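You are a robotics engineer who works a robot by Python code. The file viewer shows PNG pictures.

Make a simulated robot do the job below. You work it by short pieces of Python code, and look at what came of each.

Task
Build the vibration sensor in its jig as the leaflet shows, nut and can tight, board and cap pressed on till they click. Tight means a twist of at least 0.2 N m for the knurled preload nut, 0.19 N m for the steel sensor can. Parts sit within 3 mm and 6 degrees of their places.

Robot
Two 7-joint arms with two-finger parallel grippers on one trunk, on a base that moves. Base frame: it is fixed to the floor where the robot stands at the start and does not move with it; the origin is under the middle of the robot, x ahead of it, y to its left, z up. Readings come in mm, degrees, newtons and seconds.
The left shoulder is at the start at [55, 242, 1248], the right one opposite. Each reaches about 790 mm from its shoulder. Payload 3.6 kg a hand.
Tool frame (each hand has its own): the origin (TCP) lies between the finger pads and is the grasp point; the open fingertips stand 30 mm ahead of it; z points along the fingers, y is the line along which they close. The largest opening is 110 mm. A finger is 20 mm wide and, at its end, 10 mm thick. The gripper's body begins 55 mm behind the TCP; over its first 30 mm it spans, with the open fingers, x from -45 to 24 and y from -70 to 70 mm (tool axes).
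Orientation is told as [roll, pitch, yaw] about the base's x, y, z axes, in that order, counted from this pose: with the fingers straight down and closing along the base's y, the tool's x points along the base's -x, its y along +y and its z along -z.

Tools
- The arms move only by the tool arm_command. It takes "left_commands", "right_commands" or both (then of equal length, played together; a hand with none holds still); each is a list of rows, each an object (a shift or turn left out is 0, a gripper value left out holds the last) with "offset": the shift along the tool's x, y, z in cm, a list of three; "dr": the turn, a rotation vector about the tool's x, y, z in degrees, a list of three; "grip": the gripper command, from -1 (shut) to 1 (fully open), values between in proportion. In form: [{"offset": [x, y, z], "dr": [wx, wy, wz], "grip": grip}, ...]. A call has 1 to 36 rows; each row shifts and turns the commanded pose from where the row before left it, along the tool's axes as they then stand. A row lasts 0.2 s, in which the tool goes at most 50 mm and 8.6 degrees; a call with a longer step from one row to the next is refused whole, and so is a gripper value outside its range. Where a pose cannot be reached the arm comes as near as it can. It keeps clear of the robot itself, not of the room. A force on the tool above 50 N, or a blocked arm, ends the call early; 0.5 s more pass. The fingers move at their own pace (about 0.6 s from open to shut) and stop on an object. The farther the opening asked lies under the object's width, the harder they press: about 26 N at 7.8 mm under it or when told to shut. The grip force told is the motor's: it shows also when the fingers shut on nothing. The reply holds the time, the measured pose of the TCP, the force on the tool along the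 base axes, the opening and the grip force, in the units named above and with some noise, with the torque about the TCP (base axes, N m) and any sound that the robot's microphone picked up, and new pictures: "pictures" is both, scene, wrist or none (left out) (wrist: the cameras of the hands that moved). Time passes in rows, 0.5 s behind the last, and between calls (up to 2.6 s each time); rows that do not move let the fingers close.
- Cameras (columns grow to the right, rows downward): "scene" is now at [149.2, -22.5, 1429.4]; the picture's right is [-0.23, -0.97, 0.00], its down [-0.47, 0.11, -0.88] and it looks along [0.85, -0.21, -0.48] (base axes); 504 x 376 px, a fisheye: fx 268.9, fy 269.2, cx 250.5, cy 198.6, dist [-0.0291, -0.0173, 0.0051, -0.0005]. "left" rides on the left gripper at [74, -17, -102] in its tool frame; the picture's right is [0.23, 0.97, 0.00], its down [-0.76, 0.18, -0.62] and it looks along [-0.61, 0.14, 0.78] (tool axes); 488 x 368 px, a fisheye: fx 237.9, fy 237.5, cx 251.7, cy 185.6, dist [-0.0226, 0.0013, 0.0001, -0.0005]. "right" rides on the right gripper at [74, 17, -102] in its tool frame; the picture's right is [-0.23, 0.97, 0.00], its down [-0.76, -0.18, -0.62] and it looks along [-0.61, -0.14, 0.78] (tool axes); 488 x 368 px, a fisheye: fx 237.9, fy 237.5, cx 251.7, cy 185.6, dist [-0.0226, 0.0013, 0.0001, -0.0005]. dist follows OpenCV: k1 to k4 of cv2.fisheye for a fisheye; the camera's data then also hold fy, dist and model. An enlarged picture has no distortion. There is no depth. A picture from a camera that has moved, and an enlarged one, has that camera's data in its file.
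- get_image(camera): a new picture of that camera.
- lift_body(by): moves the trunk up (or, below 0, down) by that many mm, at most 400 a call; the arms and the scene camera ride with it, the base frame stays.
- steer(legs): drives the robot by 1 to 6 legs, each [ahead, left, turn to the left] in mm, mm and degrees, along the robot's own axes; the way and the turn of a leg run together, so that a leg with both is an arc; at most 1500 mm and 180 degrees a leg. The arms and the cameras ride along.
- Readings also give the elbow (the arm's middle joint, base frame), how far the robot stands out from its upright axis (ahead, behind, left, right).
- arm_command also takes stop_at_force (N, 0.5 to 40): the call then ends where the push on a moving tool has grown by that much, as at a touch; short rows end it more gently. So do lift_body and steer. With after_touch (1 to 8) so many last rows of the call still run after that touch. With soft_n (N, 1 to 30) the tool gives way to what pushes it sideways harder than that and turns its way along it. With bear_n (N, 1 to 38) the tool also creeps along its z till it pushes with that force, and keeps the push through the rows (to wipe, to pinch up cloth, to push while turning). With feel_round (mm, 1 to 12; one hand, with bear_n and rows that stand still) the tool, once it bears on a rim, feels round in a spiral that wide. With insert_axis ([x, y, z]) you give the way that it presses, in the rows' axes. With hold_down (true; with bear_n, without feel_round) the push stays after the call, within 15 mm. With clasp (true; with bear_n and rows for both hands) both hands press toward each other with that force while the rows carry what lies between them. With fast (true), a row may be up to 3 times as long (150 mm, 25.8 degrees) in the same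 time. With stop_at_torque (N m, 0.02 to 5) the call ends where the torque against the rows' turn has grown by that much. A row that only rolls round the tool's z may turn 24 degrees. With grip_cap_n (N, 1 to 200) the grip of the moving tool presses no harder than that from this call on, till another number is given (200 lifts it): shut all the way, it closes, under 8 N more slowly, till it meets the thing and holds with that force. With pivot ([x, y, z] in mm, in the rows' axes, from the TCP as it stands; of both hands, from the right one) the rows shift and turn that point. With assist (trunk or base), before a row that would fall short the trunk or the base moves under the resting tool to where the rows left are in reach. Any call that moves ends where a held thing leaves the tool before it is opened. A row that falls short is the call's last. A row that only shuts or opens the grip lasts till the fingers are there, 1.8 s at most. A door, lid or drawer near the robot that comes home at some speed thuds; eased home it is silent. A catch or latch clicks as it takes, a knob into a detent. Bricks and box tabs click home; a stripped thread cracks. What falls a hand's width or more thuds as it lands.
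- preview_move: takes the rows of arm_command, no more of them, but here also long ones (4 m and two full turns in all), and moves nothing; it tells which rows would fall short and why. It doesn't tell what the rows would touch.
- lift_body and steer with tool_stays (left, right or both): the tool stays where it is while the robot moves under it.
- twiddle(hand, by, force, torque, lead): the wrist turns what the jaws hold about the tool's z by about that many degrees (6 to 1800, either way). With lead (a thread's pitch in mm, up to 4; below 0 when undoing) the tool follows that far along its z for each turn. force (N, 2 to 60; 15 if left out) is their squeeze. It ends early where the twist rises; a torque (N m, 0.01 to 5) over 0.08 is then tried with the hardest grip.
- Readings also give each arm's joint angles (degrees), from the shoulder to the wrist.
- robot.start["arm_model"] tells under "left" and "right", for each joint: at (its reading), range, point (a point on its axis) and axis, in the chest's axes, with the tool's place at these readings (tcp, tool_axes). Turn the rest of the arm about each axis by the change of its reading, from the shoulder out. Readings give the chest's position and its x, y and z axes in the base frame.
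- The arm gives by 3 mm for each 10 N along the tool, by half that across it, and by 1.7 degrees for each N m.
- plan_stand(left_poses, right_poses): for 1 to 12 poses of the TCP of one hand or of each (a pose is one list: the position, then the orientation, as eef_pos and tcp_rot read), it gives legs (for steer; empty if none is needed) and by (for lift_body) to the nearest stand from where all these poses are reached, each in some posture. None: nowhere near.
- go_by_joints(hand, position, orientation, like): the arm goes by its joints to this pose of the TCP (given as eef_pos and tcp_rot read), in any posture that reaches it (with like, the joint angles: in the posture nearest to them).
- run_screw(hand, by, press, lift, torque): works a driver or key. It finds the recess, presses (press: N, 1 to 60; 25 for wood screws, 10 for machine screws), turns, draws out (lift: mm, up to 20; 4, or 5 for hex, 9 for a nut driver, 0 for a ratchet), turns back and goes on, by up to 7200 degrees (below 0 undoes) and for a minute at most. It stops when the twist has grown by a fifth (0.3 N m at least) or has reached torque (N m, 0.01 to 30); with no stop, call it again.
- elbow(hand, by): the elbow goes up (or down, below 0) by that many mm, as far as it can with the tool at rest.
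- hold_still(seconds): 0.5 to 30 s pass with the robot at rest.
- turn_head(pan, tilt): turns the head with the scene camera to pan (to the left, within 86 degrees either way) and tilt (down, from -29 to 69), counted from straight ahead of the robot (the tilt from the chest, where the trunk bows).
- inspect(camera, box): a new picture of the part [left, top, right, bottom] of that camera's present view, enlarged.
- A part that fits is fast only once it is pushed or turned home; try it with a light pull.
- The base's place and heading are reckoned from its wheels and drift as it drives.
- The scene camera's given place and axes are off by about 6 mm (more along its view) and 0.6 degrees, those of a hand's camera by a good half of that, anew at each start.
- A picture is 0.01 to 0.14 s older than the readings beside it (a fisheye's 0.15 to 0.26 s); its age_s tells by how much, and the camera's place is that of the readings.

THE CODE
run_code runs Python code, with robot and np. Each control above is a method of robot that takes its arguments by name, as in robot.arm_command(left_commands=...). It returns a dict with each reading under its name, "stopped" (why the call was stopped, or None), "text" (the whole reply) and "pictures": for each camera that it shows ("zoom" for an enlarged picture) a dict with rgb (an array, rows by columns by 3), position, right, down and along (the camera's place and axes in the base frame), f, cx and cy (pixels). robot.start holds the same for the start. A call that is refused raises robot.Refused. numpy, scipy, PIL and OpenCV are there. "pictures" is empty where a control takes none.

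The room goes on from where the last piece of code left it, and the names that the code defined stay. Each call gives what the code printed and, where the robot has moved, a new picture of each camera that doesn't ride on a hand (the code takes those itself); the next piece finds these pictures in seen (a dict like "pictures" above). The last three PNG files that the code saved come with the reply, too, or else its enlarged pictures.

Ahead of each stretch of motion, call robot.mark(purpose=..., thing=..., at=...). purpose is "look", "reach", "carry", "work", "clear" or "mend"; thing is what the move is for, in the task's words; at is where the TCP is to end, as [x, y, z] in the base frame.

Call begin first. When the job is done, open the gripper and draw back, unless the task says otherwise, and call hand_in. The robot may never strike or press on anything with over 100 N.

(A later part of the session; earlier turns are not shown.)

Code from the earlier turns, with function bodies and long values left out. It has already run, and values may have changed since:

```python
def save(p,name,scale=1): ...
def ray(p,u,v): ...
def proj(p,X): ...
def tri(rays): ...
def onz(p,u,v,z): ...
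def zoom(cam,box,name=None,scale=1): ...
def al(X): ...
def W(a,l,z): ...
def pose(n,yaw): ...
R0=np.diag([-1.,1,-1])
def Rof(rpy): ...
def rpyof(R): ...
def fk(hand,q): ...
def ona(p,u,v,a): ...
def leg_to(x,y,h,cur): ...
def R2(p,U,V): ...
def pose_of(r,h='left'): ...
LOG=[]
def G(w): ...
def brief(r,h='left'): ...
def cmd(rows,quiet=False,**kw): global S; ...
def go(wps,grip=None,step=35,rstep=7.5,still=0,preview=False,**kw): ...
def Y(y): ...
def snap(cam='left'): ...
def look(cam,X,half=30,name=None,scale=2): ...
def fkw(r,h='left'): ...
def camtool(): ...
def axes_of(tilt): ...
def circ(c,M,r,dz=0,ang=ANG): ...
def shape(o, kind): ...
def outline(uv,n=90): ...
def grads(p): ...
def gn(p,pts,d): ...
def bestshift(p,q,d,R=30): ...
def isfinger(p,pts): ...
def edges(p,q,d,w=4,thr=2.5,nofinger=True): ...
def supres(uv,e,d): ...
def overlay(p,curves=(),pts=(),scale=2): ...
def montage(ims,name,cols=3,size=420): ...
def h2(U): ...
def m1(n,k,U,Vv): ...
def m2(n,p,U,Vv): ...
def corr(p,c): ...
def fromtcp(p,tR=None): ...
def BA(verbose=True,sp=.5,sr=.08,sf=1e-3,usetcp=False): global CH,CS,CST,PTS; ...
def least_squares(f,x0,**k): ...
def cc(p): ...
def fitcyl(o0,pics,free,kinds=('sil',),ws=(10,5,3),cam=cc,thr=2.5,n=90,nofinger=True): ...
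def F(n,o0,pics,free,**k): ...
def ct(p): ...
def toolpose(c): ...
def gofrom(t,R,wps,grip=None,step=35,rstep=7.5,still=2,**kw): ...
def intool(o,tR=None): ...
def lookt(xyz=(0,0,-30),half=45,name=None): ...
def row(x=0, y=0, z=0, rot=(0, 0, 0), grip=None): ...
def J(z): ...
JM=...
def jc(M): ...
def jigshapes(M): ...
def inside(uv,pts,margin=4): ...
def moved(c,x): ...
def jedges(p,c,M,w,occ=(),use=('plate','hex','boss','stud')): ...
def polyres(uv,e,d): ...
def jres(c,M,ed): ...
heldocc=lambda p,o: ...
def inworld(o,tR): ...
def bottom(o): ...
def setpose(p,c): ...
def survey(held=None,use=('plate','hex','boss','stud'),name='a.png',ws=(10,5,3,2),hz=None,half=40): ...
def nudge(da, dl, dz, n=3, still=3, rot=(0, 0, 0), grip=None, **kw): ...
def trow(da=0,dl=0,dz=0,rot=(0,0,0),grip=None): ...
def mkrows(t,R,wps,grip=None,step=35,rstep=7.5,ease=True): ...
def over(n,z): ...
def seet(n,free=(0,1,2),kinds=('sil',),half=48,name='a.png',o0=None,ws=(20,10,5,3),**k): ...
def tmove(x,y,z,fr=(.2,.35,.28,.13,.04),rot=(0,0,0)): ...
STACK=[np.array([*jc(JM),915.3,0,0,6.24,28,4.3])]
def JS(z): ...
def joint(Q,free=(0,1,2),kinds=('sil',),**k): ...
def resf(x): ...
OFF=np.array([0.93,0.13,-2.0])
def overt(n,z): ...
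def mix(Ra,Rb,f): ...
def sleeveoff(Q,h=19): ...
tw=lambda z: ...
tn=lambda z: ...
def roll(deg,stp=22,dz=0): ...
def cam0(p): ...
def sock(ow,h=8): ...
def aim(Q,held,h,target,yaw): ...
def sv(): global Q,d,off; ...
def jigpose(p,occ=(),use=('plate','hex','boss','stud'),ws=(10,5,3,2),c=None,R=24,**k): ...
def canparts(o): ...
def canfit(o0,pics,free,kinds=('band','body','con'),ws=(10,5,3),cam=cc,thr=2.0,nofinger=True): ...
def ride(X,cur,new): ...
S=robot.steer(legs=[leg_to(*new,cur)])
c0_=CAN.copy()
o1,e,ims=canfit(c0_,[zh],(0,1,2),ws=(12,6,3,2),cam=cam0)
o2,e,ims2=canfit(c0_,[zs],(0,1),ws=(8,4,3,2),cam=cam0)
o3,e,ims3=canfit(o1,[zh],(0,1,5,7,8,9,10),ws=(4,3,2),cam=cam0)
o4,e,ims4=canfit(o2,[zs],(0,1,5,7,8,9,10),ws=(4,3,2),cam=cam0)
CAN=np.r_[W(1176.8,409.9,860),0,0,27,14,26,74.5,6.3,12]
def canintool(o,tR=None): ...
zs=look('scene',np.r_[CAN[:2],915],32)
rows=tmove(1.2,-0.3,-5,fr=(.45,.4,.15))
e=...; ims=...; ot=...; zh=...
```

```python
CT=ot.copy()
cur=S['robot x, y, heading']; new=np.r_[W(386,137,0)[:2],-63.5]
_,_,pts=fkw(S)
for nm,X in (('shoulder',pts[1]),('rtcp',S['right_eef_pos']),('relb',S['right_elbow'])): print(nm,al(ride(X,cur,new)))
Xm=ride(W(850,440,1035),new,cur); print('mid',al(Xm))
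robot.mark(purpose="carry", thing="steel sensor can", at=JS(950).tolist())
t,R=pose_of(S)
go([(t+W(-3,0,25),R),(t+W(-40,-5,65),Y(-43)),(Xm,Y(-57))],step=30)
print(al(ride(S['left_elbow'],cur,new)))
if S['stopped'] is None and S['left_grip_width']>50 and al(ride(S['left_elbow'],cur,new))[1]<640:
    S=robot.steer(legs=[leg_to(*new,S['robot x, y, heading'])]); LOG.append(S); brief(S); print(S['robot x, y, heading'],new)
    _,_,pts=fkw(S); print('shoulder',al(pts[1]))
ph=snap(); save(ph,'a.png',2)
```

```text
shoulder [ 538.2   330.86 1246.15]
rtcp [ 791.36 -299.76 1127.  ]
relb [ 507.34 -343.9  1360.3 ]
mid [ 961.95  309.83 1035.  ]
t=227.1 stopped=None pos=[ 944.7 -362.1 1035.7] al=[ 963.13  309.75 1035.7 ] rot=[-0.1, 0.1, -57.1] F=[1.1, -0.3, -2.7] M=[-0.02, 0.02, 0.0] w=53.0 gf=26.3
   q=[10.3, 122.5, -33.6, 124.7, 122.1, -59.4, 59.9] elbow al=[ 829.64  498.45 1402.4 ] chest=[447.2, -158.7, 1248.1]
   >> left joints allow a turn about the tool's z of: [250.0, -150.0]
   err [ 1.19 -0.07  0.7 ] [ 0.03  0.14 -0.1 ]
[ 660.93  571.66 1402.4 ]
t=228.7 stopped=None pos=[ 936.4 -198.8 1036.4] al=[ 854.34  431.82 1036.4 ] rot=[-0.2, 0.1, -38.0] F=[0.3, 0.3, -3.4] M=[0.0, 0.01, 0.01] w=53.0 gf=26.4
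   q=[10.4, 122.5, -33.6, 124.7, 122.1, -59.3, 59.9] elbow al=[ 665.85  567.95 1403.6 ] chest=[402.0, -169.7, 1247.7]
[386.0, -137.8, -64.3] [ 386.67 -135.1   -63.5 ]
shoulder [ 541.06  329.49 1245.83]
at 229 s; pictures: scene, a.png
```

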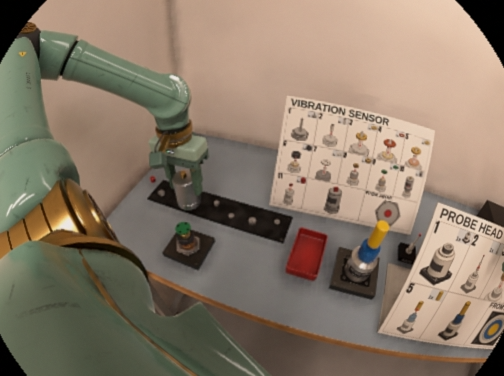

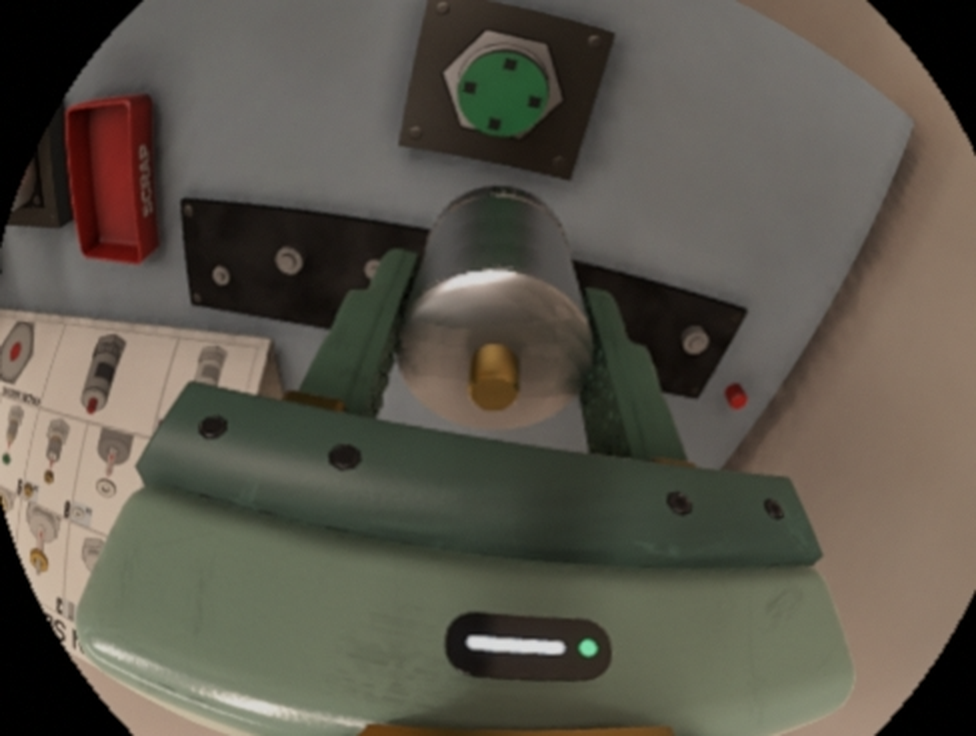

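```python
JMsave=dict(JM)
def cansil(o): 
    s_=canparts(o); return np.vstack([s_['band'],s_['body']])
def csurvey(free=(0,1,2,3,4),name='a.png',use=('plate','hex','boss'),upd=True,ws=(6,4,2.5),hs=None):
    global CT
    zj=look('left',J(880),62 if S['left_eef_pos'][2]>980 else 72); zh=lookt((0,0,-14),72)
    zc_=max(S['left_eef_pos'][2]-25,900); zs=look('scene',(J(875)+np.r_[S['left_eef_pos'][:2],zc_+25])/2,hs or (30+(zc_-900)*0.2))
    oc=lambda c:[proj(c,shape(o,'sil')) for o in STACK]
    c,x,e,im=jigpose(zj,[proj(ct(zj),cansil(CT))]+oc(cam0(zj)),use); setpose(zj,c); setpose(zh,c); tv,Rv=toolpose(c)
    print('tool by hand camera',al(tv),rpyof(Rv),'minus reading',al(tv-pose_of(S)[0]),'fit',round(e,2))
    ow=inworld(CT,(tv,Rv))
    c2,x2,e2,im2=jigpose(zs,[proj(cam0(zs),cansil(ow))]+oc(cam0(zs)),use); setpose(zs,c2)
    print('prior: bottom minus boss top',al(ow[:3]-JS(JM['bz'])),'tilt',ow[3:5])
    o2,e,ims=canfit(ow,[zh,zs],free,ws=ws); o_t=intool(o2,(tv,Rv))
    print('joint: bottom minus boss top',al(o2[:3]-JS(JM['bz'])),'tilt',o2[3:5],'dims',o2[5:],'fit',round(e,2),'in tool',o_t[:5])
    if upd: CT=o_t
    montage([im,im2]+ims,name,2,800)
    return dict(zj=zj,zs=zs,zh=zh,t=tv,R=Rv,ow=o2,x=x,x2=x2)
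Q=csurvey(upd=False,ws=(10,6,4,2.5))
```

```text
   left base in pocket [-0.12 -0.05] -0.84 cam corr [-0.06 -0.02 -0.93] [-0.01  0.07  0.03]
tool by hand camera [ 856.14  430.58 1036.51] [ -0.25   0.15 -37.97] minus reading [ 1.8  -1.24  0.11] fit 0.23
   scene base in pocket [-0.38 -0.02] -0.76 cam corr [ 0.12  0.55 -1.01] [ 0.02  0.03 -0.03]
prior: bottom minus boss top [57.62 12.96 79.05] tilt [0.03 0.29]
joint: bottom minus boss top [58.44 13.25 78.15] tilt [0.07 0.15] dims [27.  14.  26.  74.5  6.3 12. ] fit 0.65 in tool [  1.47   0.52 -71.21   0.22   0.01]
at 229 s; pictures: a.png
```

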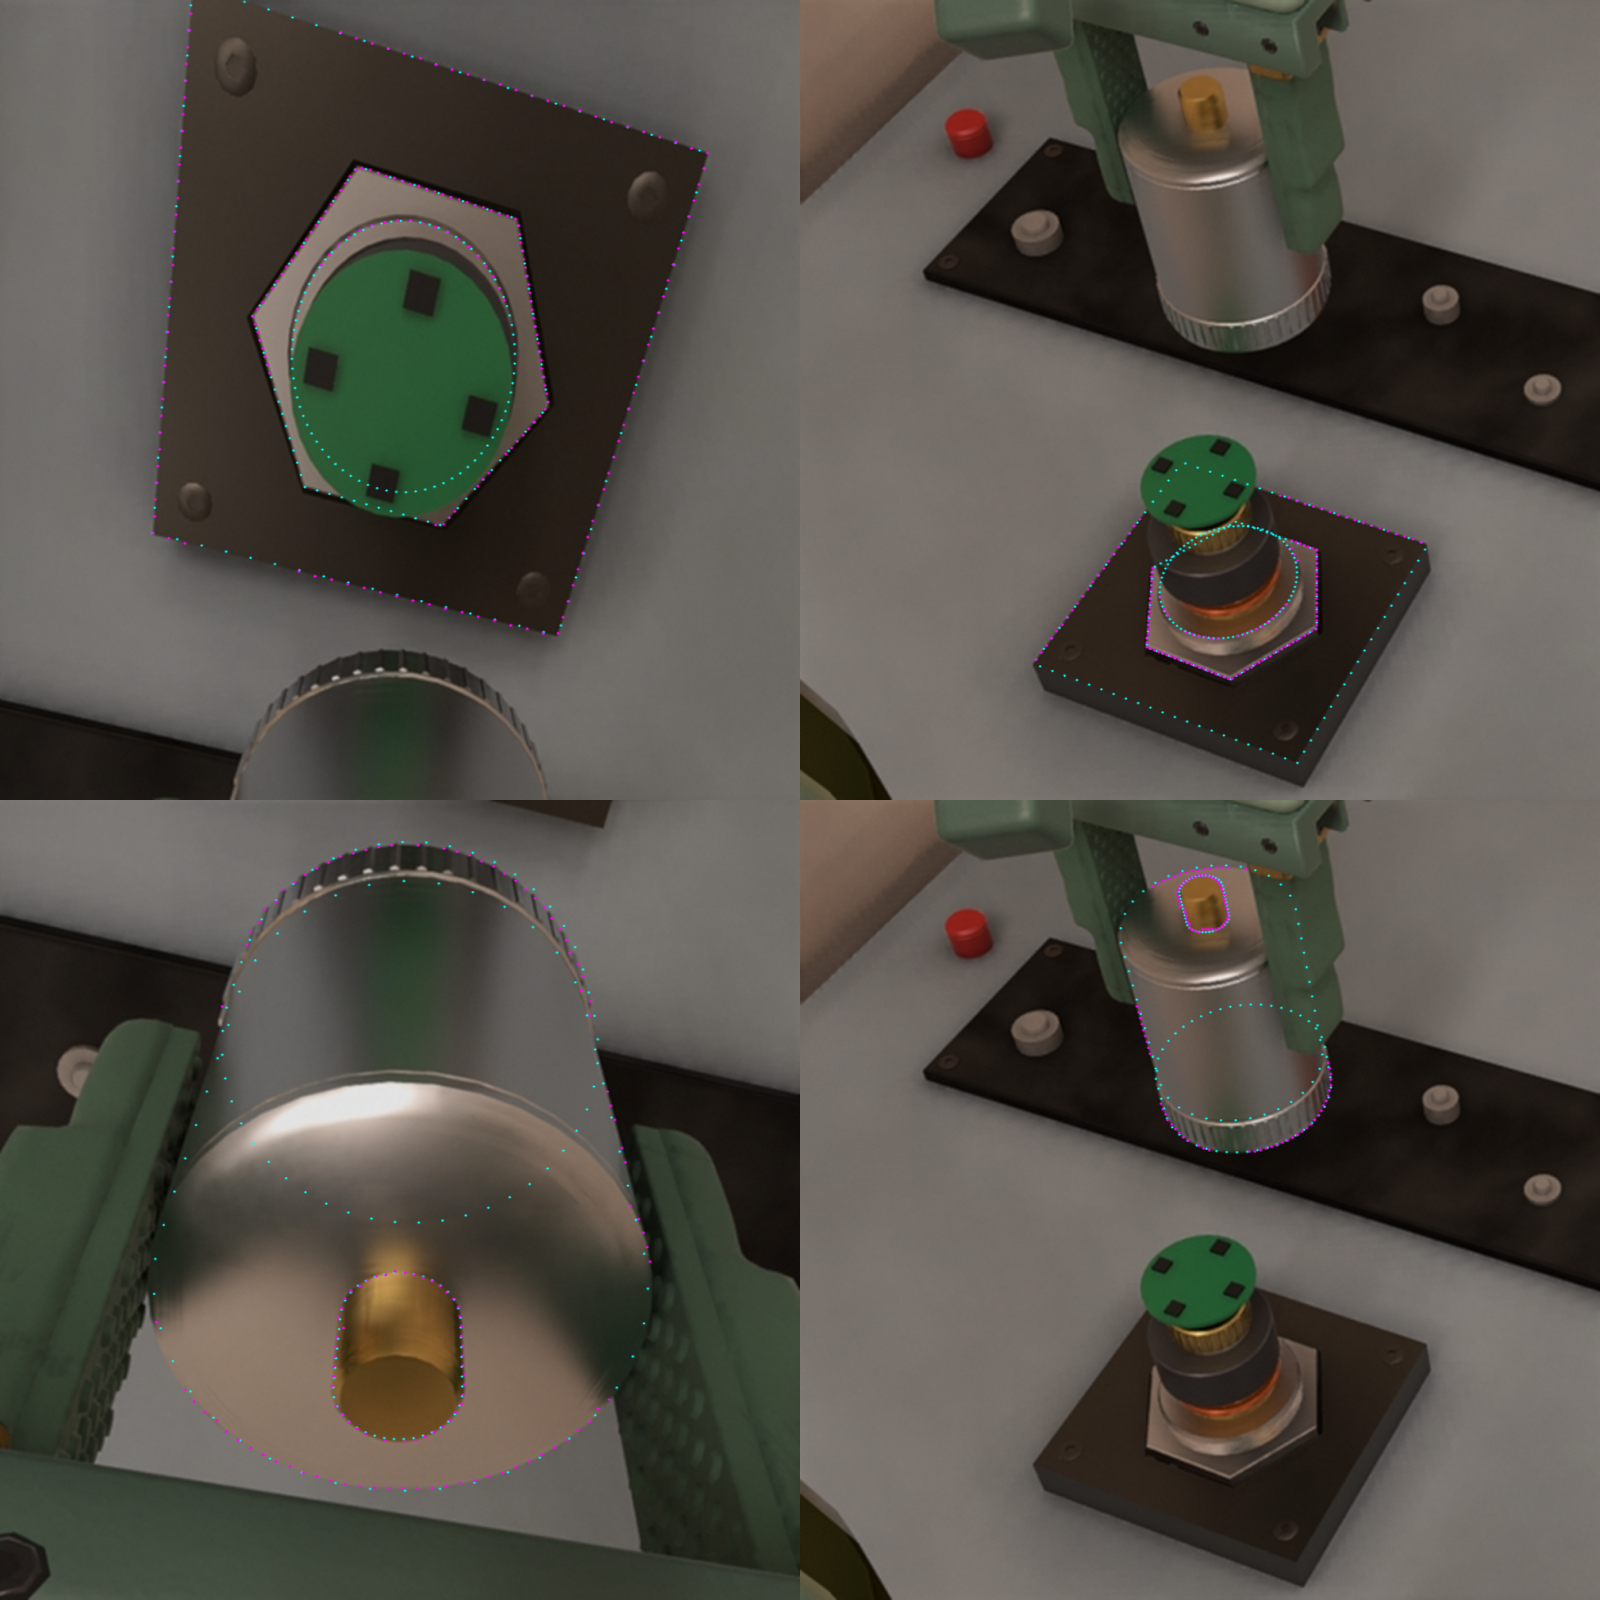

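```python
o2,e,ims=canfit(Q['ow'],[Q['zh'],Q['zs']],(0,1,2,3,4,5,7,8,9,10),ws=(4,2.5,2)); 
print(al(o2[:3]-JS(JM['bz'])),o2[3:],e,intool(o2,(Q['t'],Q['R']))[:5])
CT=intool(o2,(Q['t'],Q['R']))
def caim(z,yaw=-39):
    Ru=Y(yaw)@R0@axes_of(CT[3:5]).T
    return JS(z)-Ru@CT[:3],Ru@R0
tt,Rt=caim(953); print(al(tt),rpyof(Rt))
print(robot.preview_move(left_commands=mkrows(Q['t'],Q['R'],[(tt,Rt),caim(878)]))['text'])
if np.abs(CT[3:5]).max()<1 and np.linalg.norm(CT[:3]-[1.2,.4,-71])<2.5:
    gofrom(Q['t'],Q['R'],[(tt+W(8,2,6),Rt),(tt,Rt)],step=20)
    Q=csurvey(upd=False)
```

```text
[57.95 12.5  77.43] [-0.13  1.   25.95 14.   26.35 74.69  6.23 12.59] 0.4604433758588584 [  0.97  -0.23 -71.93  -0.47   0.55]
[ 797.32  417.19 1024.92] [  0.47  -0.55 -39.  ]
every row is in reach
t=231.3 stopped=None pos=[ 882.6 -170.7 1022.8] al=[ 794.8   420.01 1022.8 ] rot=[0.7, -0.7, -38.8] F=[0.1, 0.6, -1.8] M=[0.0, -0.02, 0.05] w=53.0 gf=25.6
   q=[13.0, 127.1, -41.1, 138.4, 108.6, -50.6, 68.9] elbow al=[ 652.56  562.78 1419.7 ] chest=[401.6, -169.6, 1247.7]
   >> left_mean force: [0.08, -0.14, -2.34]
   >> right_mean force: [-0.05, 0.22, -0.08]
   >> left joints allow a turn about the tool's z of: [250.0, -130.0]
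   left base in pocket [-0.77 -0.11] -0.85 cam corr [-0.65  0.16 -1.31] [ 0.02  0.01 -0.09]
tool by hand camera [ 796.96  418.09 1023.33] [  0.71  -0.68 -38.89] minus reading [ 2.16 -1.92  0.53] fit 0.22
   scene base in pocket [-0.4  -0.08] -0.78 cam corr [ 0.82  0.81 -1.  ] [ 0.03  0.01 -0.03]
prior: bottom minus boss top [ 0.45  1.26 64.27] tilt [ 0.11 -0.25]
joint: bottom minus boss top [ 0.51  1.29 64.13] tilt [ 0.16 -0.15] dims [25.95 14.   26.35 74.69  6.23 12.59] fit 0.45 in tool [  1.02  -0.2  -72.07  -0.48   0.66]
at 231 s; pictures: scene, a.png
```

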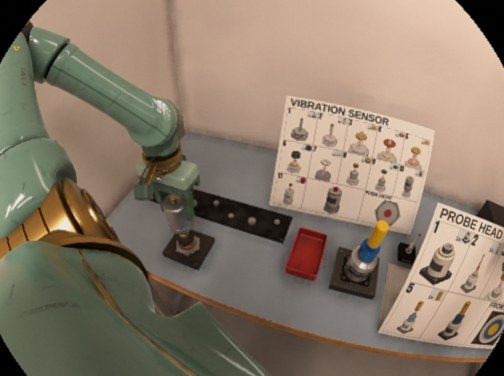

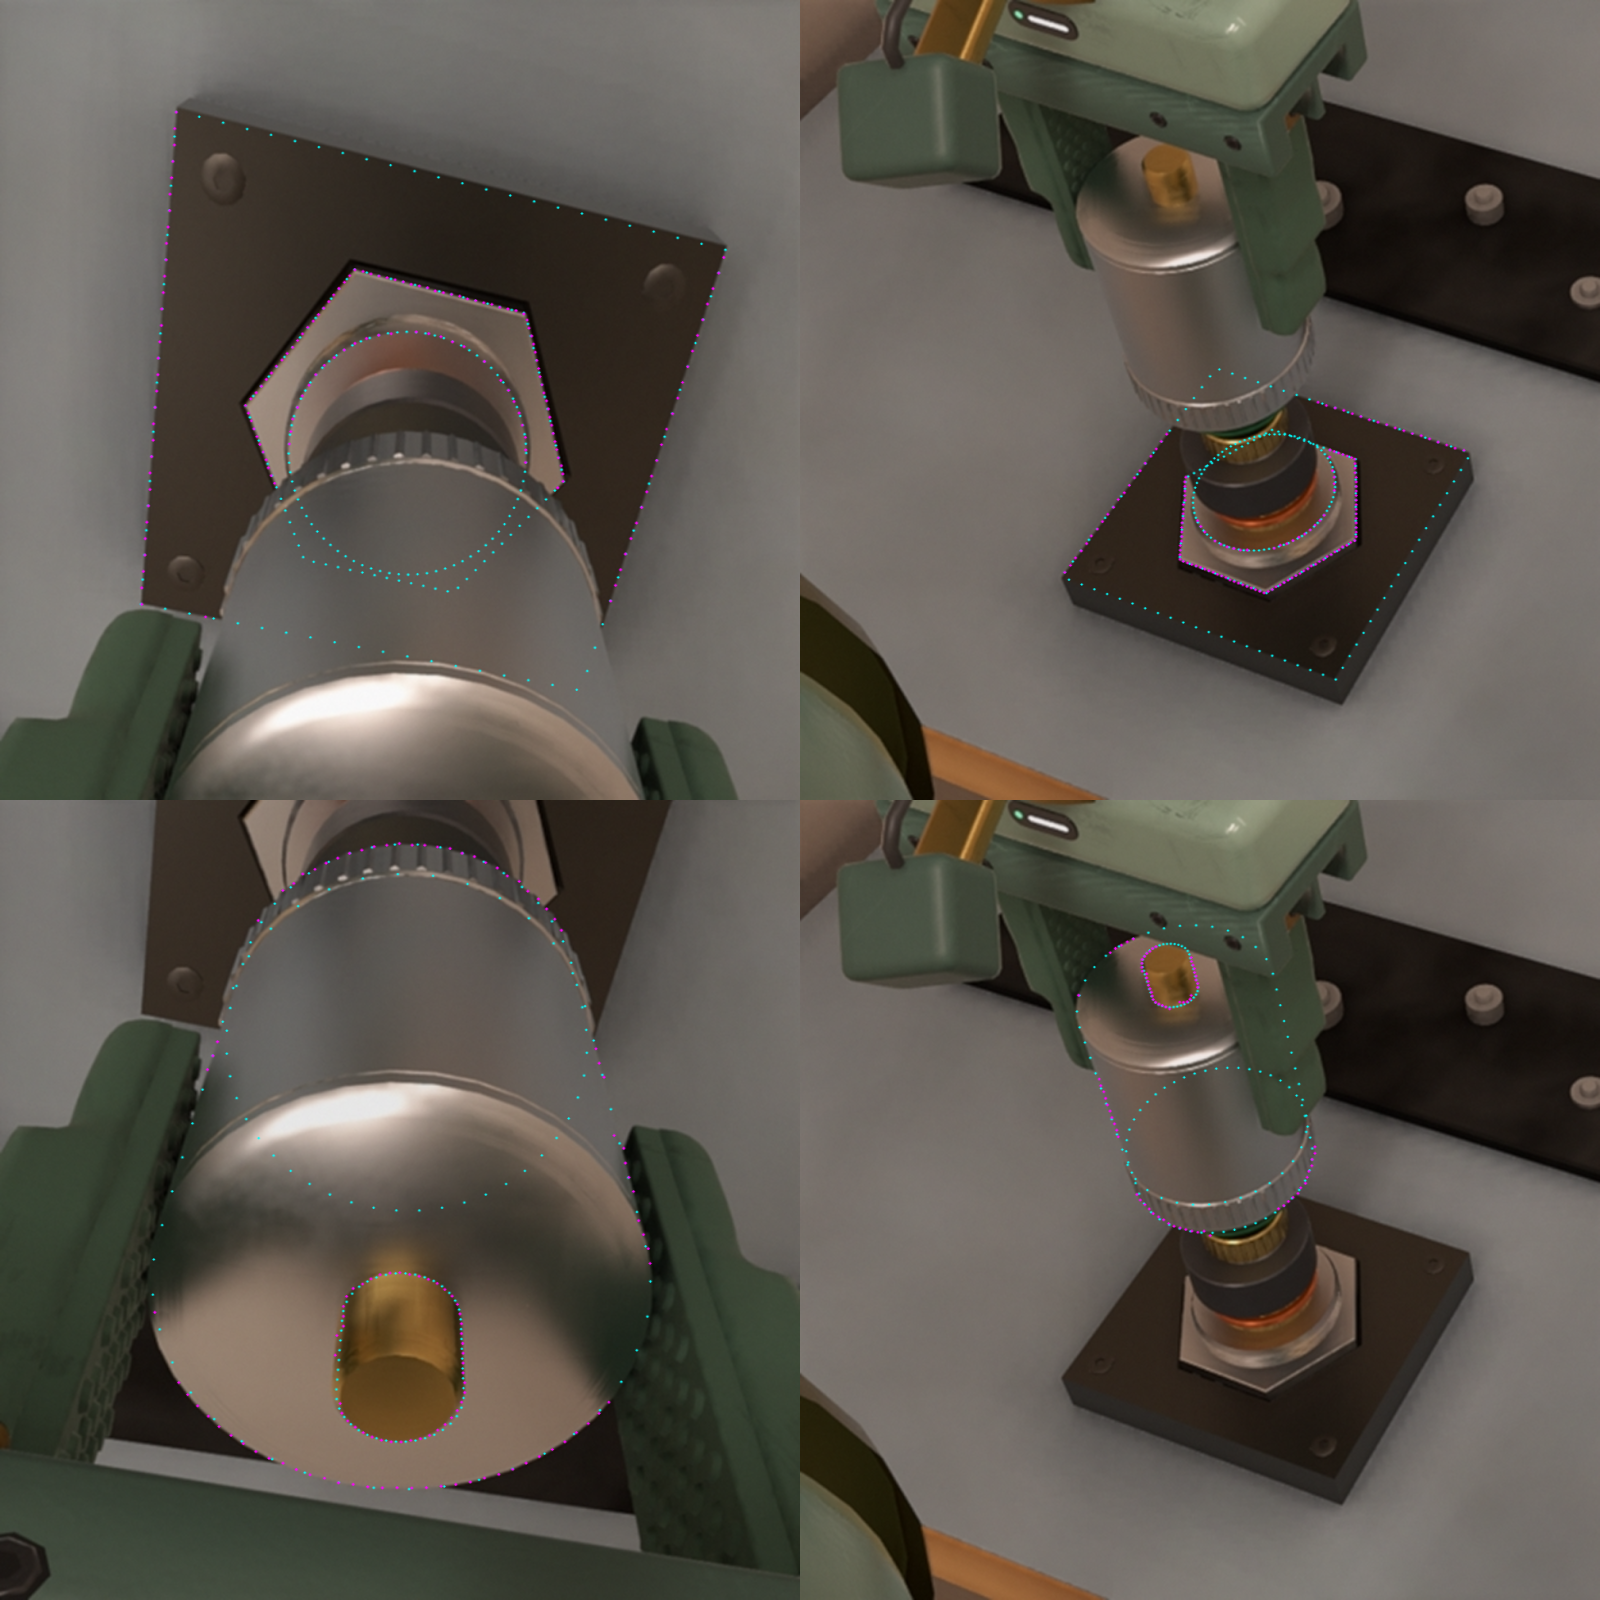

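```python
def closeups(Q,name='b.png'):
    zb=lookt(CT[:3]+[-8,0,8],40); zb['pose']=Q['zh']['pose']
    zt=lookt(CT[:3]+[0,0,76],56); zt['pose']=Q['zh']['pose']
    z2=look('scene',Q['ow'][:3]+[0,0,35],26); z2['pose']=Q['zs']['pose']
    return zb,zt,z2
zb,zt,z2=closeups(Q)
def canparts(o):
    c=np.array(o[:3]); M=axes_of(o[3:5]); rb,hb,r,H,rc,hc=o[5:11]
    return dict(band=np.vstack([circ(c,M,rb,1.0),circ(c,M,rb,hb-1)]),body=np.vstack([circ(c,M,r,hb),circ(c,M,r,H-2),circ(c,M,r-.5,H)]),
                con=np.vstack([circ(c,M,rc,H),circ(c,M,rc,H+hc-1),circ(c,M,rc-1,H+hc)]))
o0=Q['ow'].copy(); o0[5:]=[26.9,13,26.4,74.5,6.5,12]; o0[:3]+=W(.3,.35,.3); o0[3:5]=inworld(np.r_[0,0,0,0,0.3],(Q['t'],Q['R']))[3:5]
o2,e,ims=canfit(o0,[zb,zt,z2],(0,1,2,3,4,5,7,8,9,10),ws=(4,2.5,2))
print(al(o2[:3]-JS(JM['bz'])),o2[3:],e,intool(o2,(Q['t'],Q['R']))[:5])
montage(ims+[overlay(zb)],'a.png',2,900)
```

```text
[ 0.95  1.41 63.89] [ 0.16 -0.03 26.48 13.   26.57 73.94  6.21 13.27] 0.4085447390771719 [  1.46  -0.08 -72.32  -0.57   0.76]
at 231 s; pictures: a.png
```

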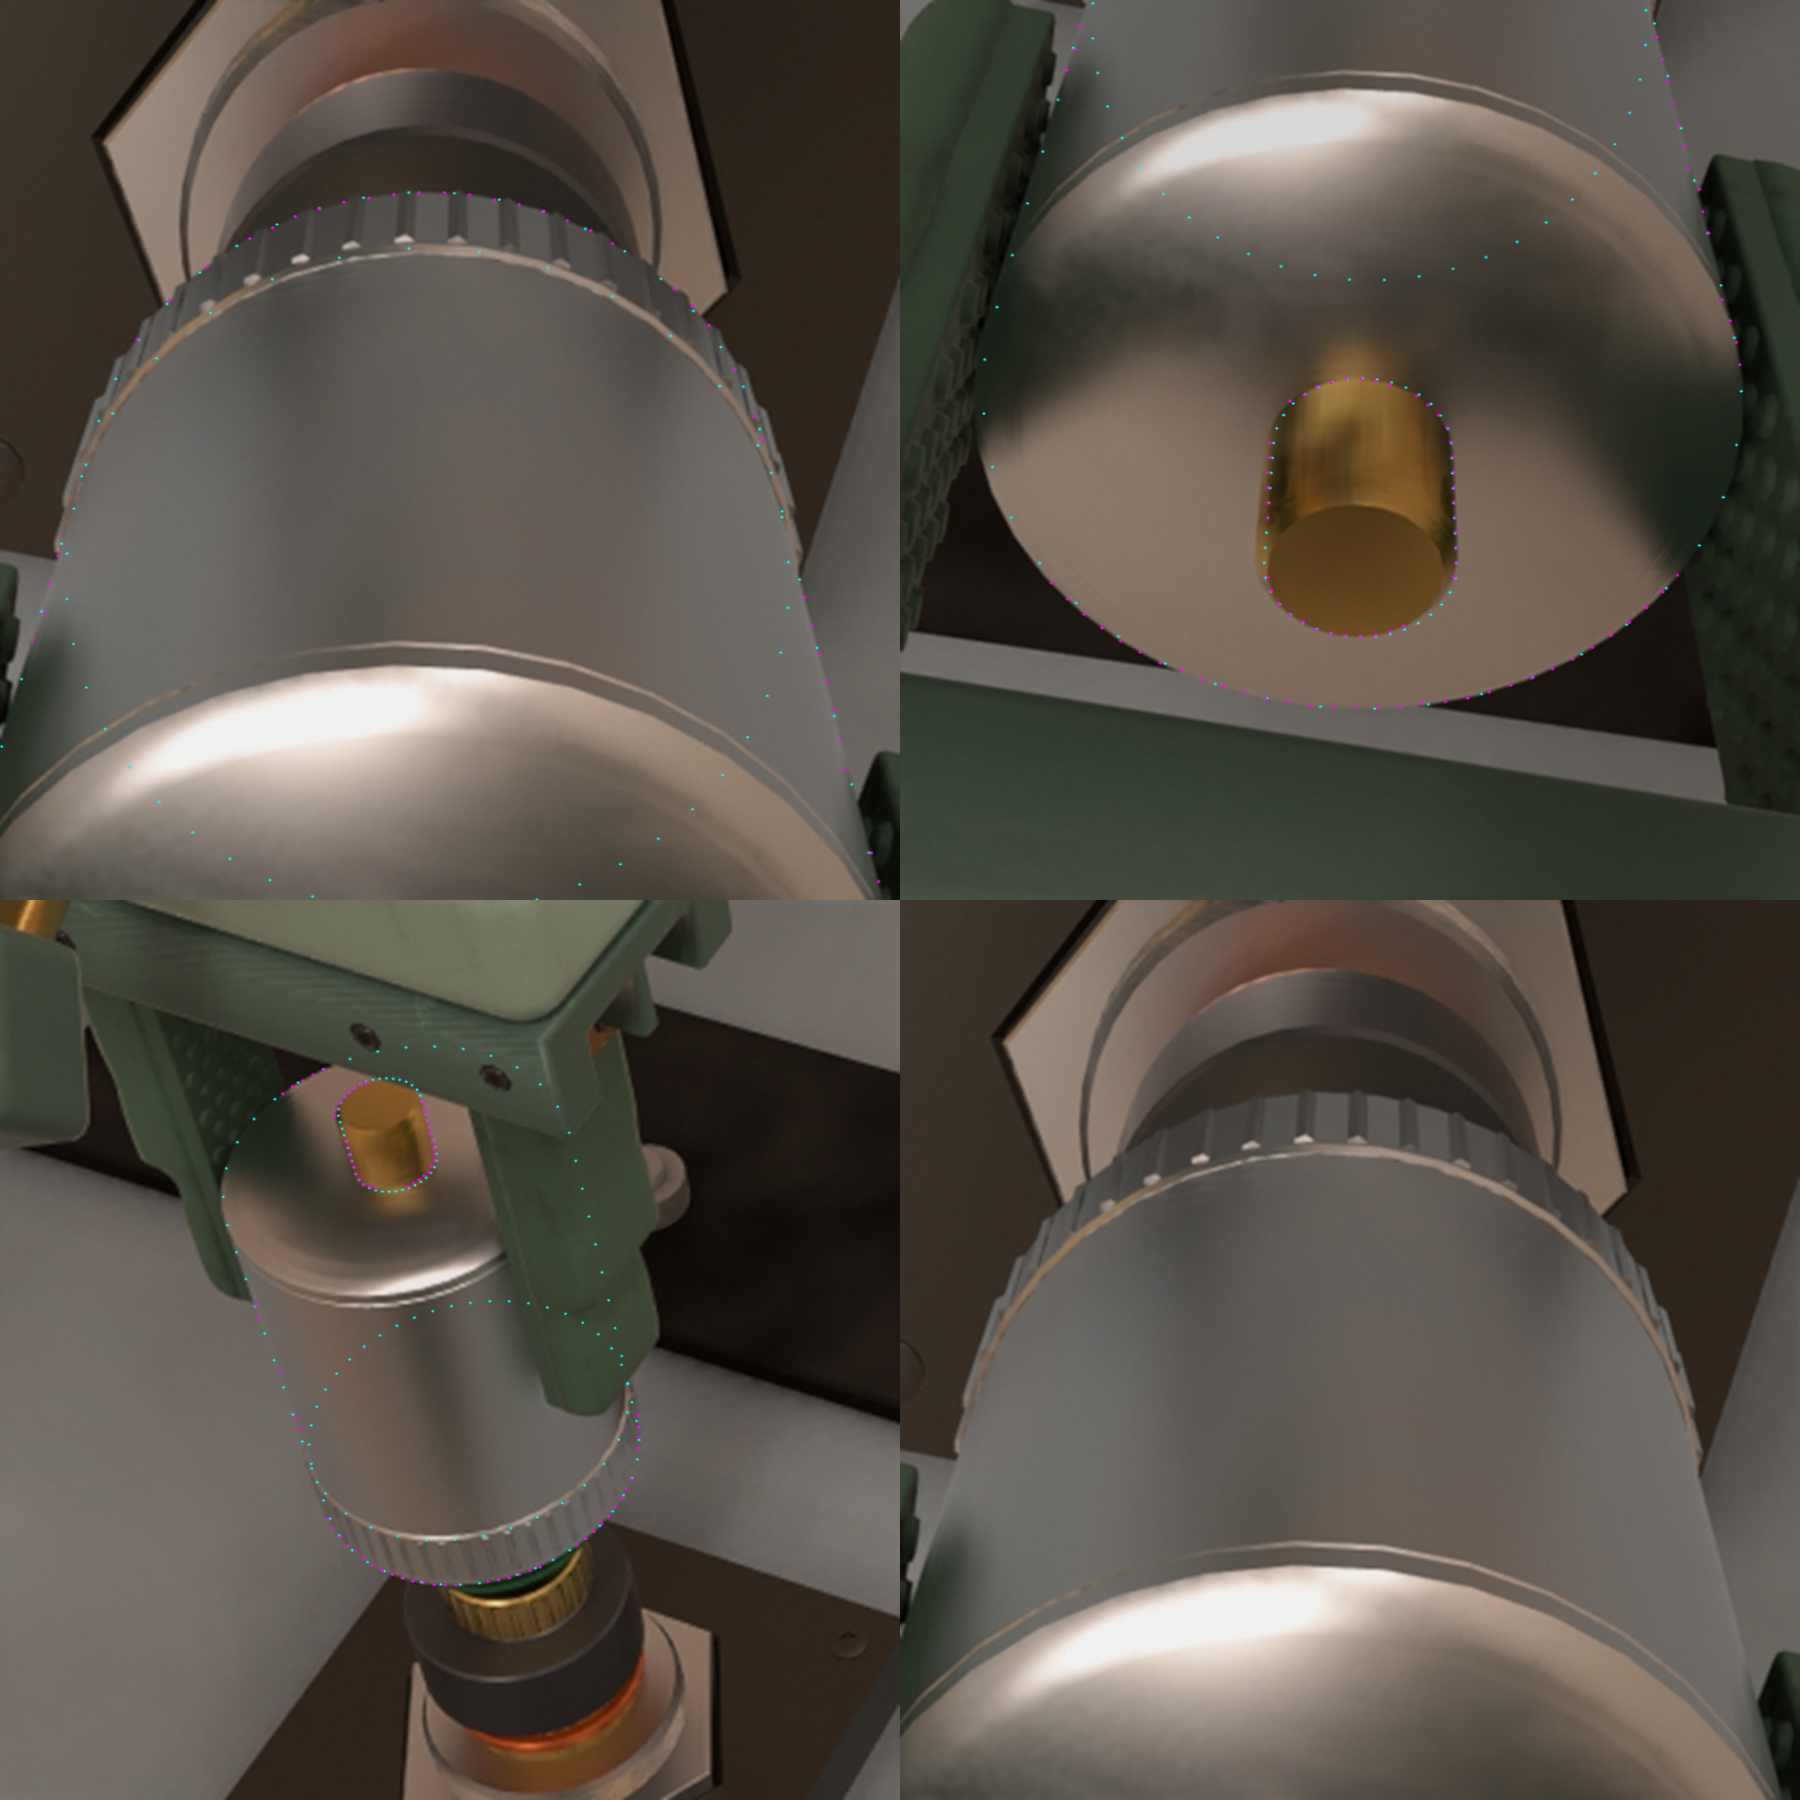

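```python
CT=np.r_[1.3,0.05,-72.1,-0.2,0.55,26.6,13,26.55,74,6.4,13]
JM['hx'],JM['hy']=W(-0.4,-0.08,0)[:2]
tt,Rt=caim(891); t1_,_=caim(938)
robot.mark(purpose="carry", thing="steel sensor can", at=caim(883)[0].tolist())
gofrom(Q['t'],Q['R'],[(t1_,Rt),(tt,Rt)],step=5,stop_at_force=4)
Q=csurvey(upd=False)
```

```text
t=235.0 stopped=None pos=[ 882.8 -172.8  965.3] al=[796.28 418.5  965.3 ] rot=[-0.1, -0.5, -38.9] F=[0.0, -0.6, -3.2] M=[-0.04, 0.0, 0.02] w=53.0 gf=26.2
   q=[5.6, 116.7, -41.4, 135.0, 93.9, -49.5, 77.4] elbow al=[ 685.86  578.01 1369.1 ] chest=[401.5, -169.6, 1247.7]
   >> left_mean force: [-0.07, 0.16, -2.25]
   >> right_mean force: [0.38, 0.21, -0.07]
   >> left joints allow a turn about the tool's z of: [250.0, -90.0]
   left base in pocket [-0.43 -0.06] -0.79 cam corr [ 0.12  0.19 -1.87] [ 0.03  0.01 -0.04]
tool by hand camera [797.89 417.22 964.36] [ -0.09  -0.47 -38.94] minus reading [ 1.61 -1.27 -0.94] fit 0.12
   scene base in pocket [-0.59 -0.24] -0.92 cam corr [-0.04 -0.02 -0.38] [ 0.05  0.03 -0.05]
prior: bottom minus boss top [ 1.12 -0.38  5.12] tilt [-0.17  0.24]
joint: bottom minus boss top [ 1.38 -0.61  5.12] tilt [-0.42  0.34] dims [26.6  13.   26.55 74.    6.4  13.  ] fit 0.53 in tool [  1.57  -0.18 -72.1   -0.46   0.48]
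at 235 s; pictures: scene, a.png
```

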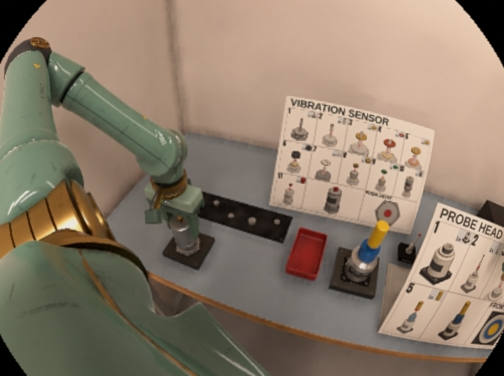

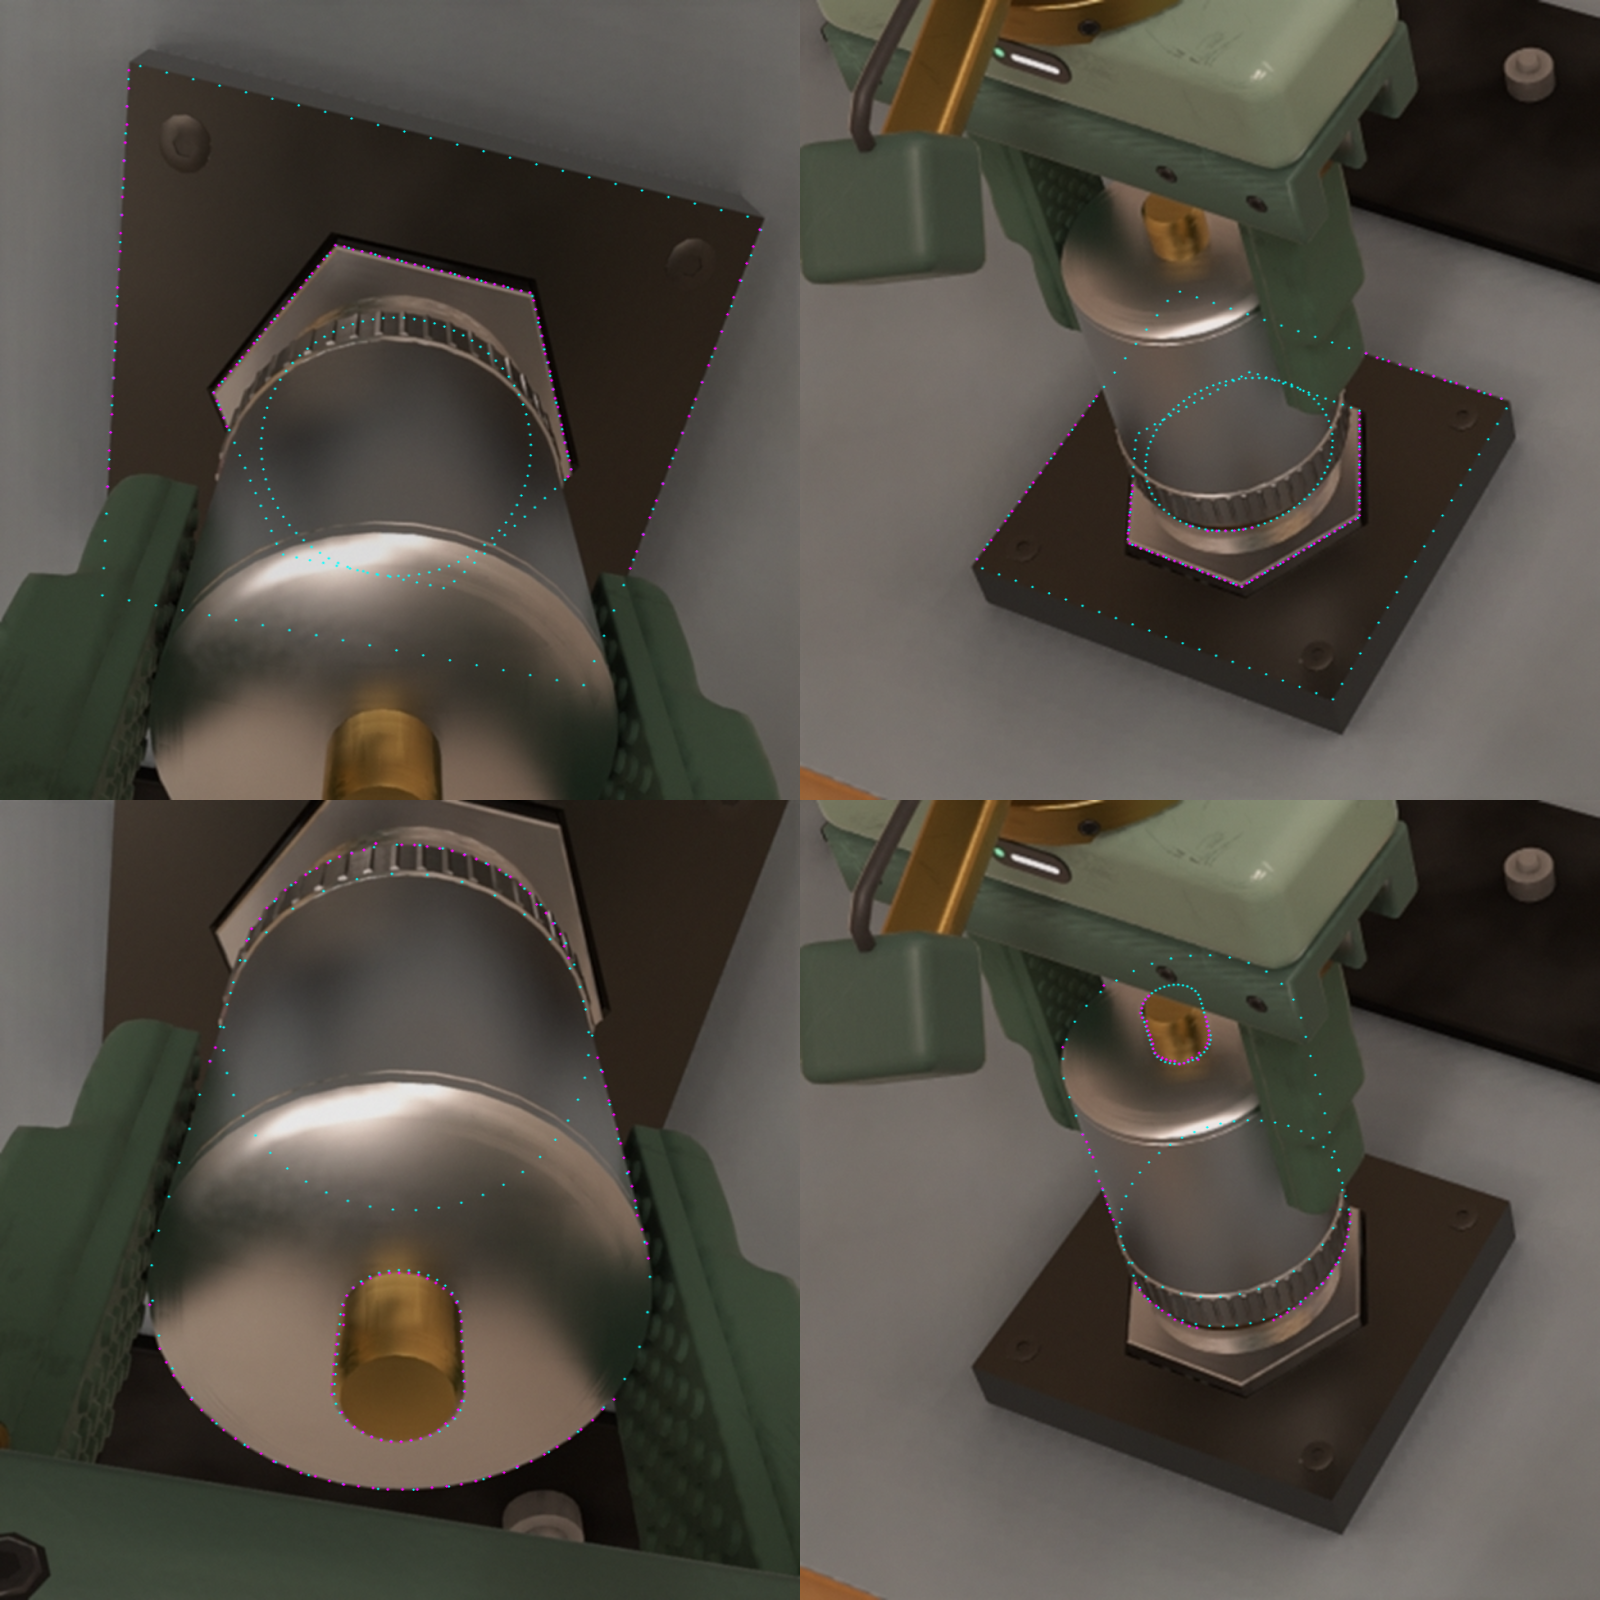

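```python
rows=[trow(-0.6,0.25,-1.5),trow(-0.5,0.2,-1.5)]+[trow(dz=-0.8) for _ in range(16)]
cmd(rows,stop_at_force=4)
Q=csurvey(upd=False,use=('plate','hex'))
```

```text
t=237.8 stopped=stopped in row 11 (left hand): the force on the tool changed by as much as was asked; the commanded pose now lies on the row's line, as far along as the tool got pos=[ 882.3 -171.6  954. ] al=[795.14 419.12 954.  ] rot=[0.0, -0.3, -39.0] F=[0.9, -1.3, -3.5] M=[-0.01, 0.05, -0.01] w=53.0 gf=26.1
   q=[4.8, 115.1, -41.9, 134.6, 91.4, -49.4, 78.7] elbow al=[ 685.65  580.02 1360.8 ] chest=[402.0, -169.8, 1247.7]
   >> left joints allow a turn about the tool's z of: [250.0, -90.0]
   >> stopped in row 11 (left hand): the force on the tool changed by as much as was asked; the commanded pose now lies on the row's line, as far along as the tool got
   left base in pocket [-0.39  0.18] -0.58 cam corr [-0.17  0.24 -0.34] [ 0.02  0.01 -0.01]
tool by hand camera [796.65 417.75 954.71] [  0.01  -0.28 -39.01] minus reading [ 1.52 -1.37  0.71] fit 0.19
   scene base in pocket [-0.58  0.26] -0.42 cam corr [-0.02  0.08 -0.18] [ 0.05  0.02 -0.04]
prior: bottom minus boss top [-0.4   0.03 -4.53] tilt [0.02 0.33]
joint: bottom minus boss top [ 0.01 -0.24 -4.43] tilt [-0.4   0.12] dims [26.6  13.   26.55 74.    6.4  13.  ] fit 0.49 in tool [  1.72  -0.21 -72.    -0.4    0.13]
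at 238 s; pictures: scene, a.png
```

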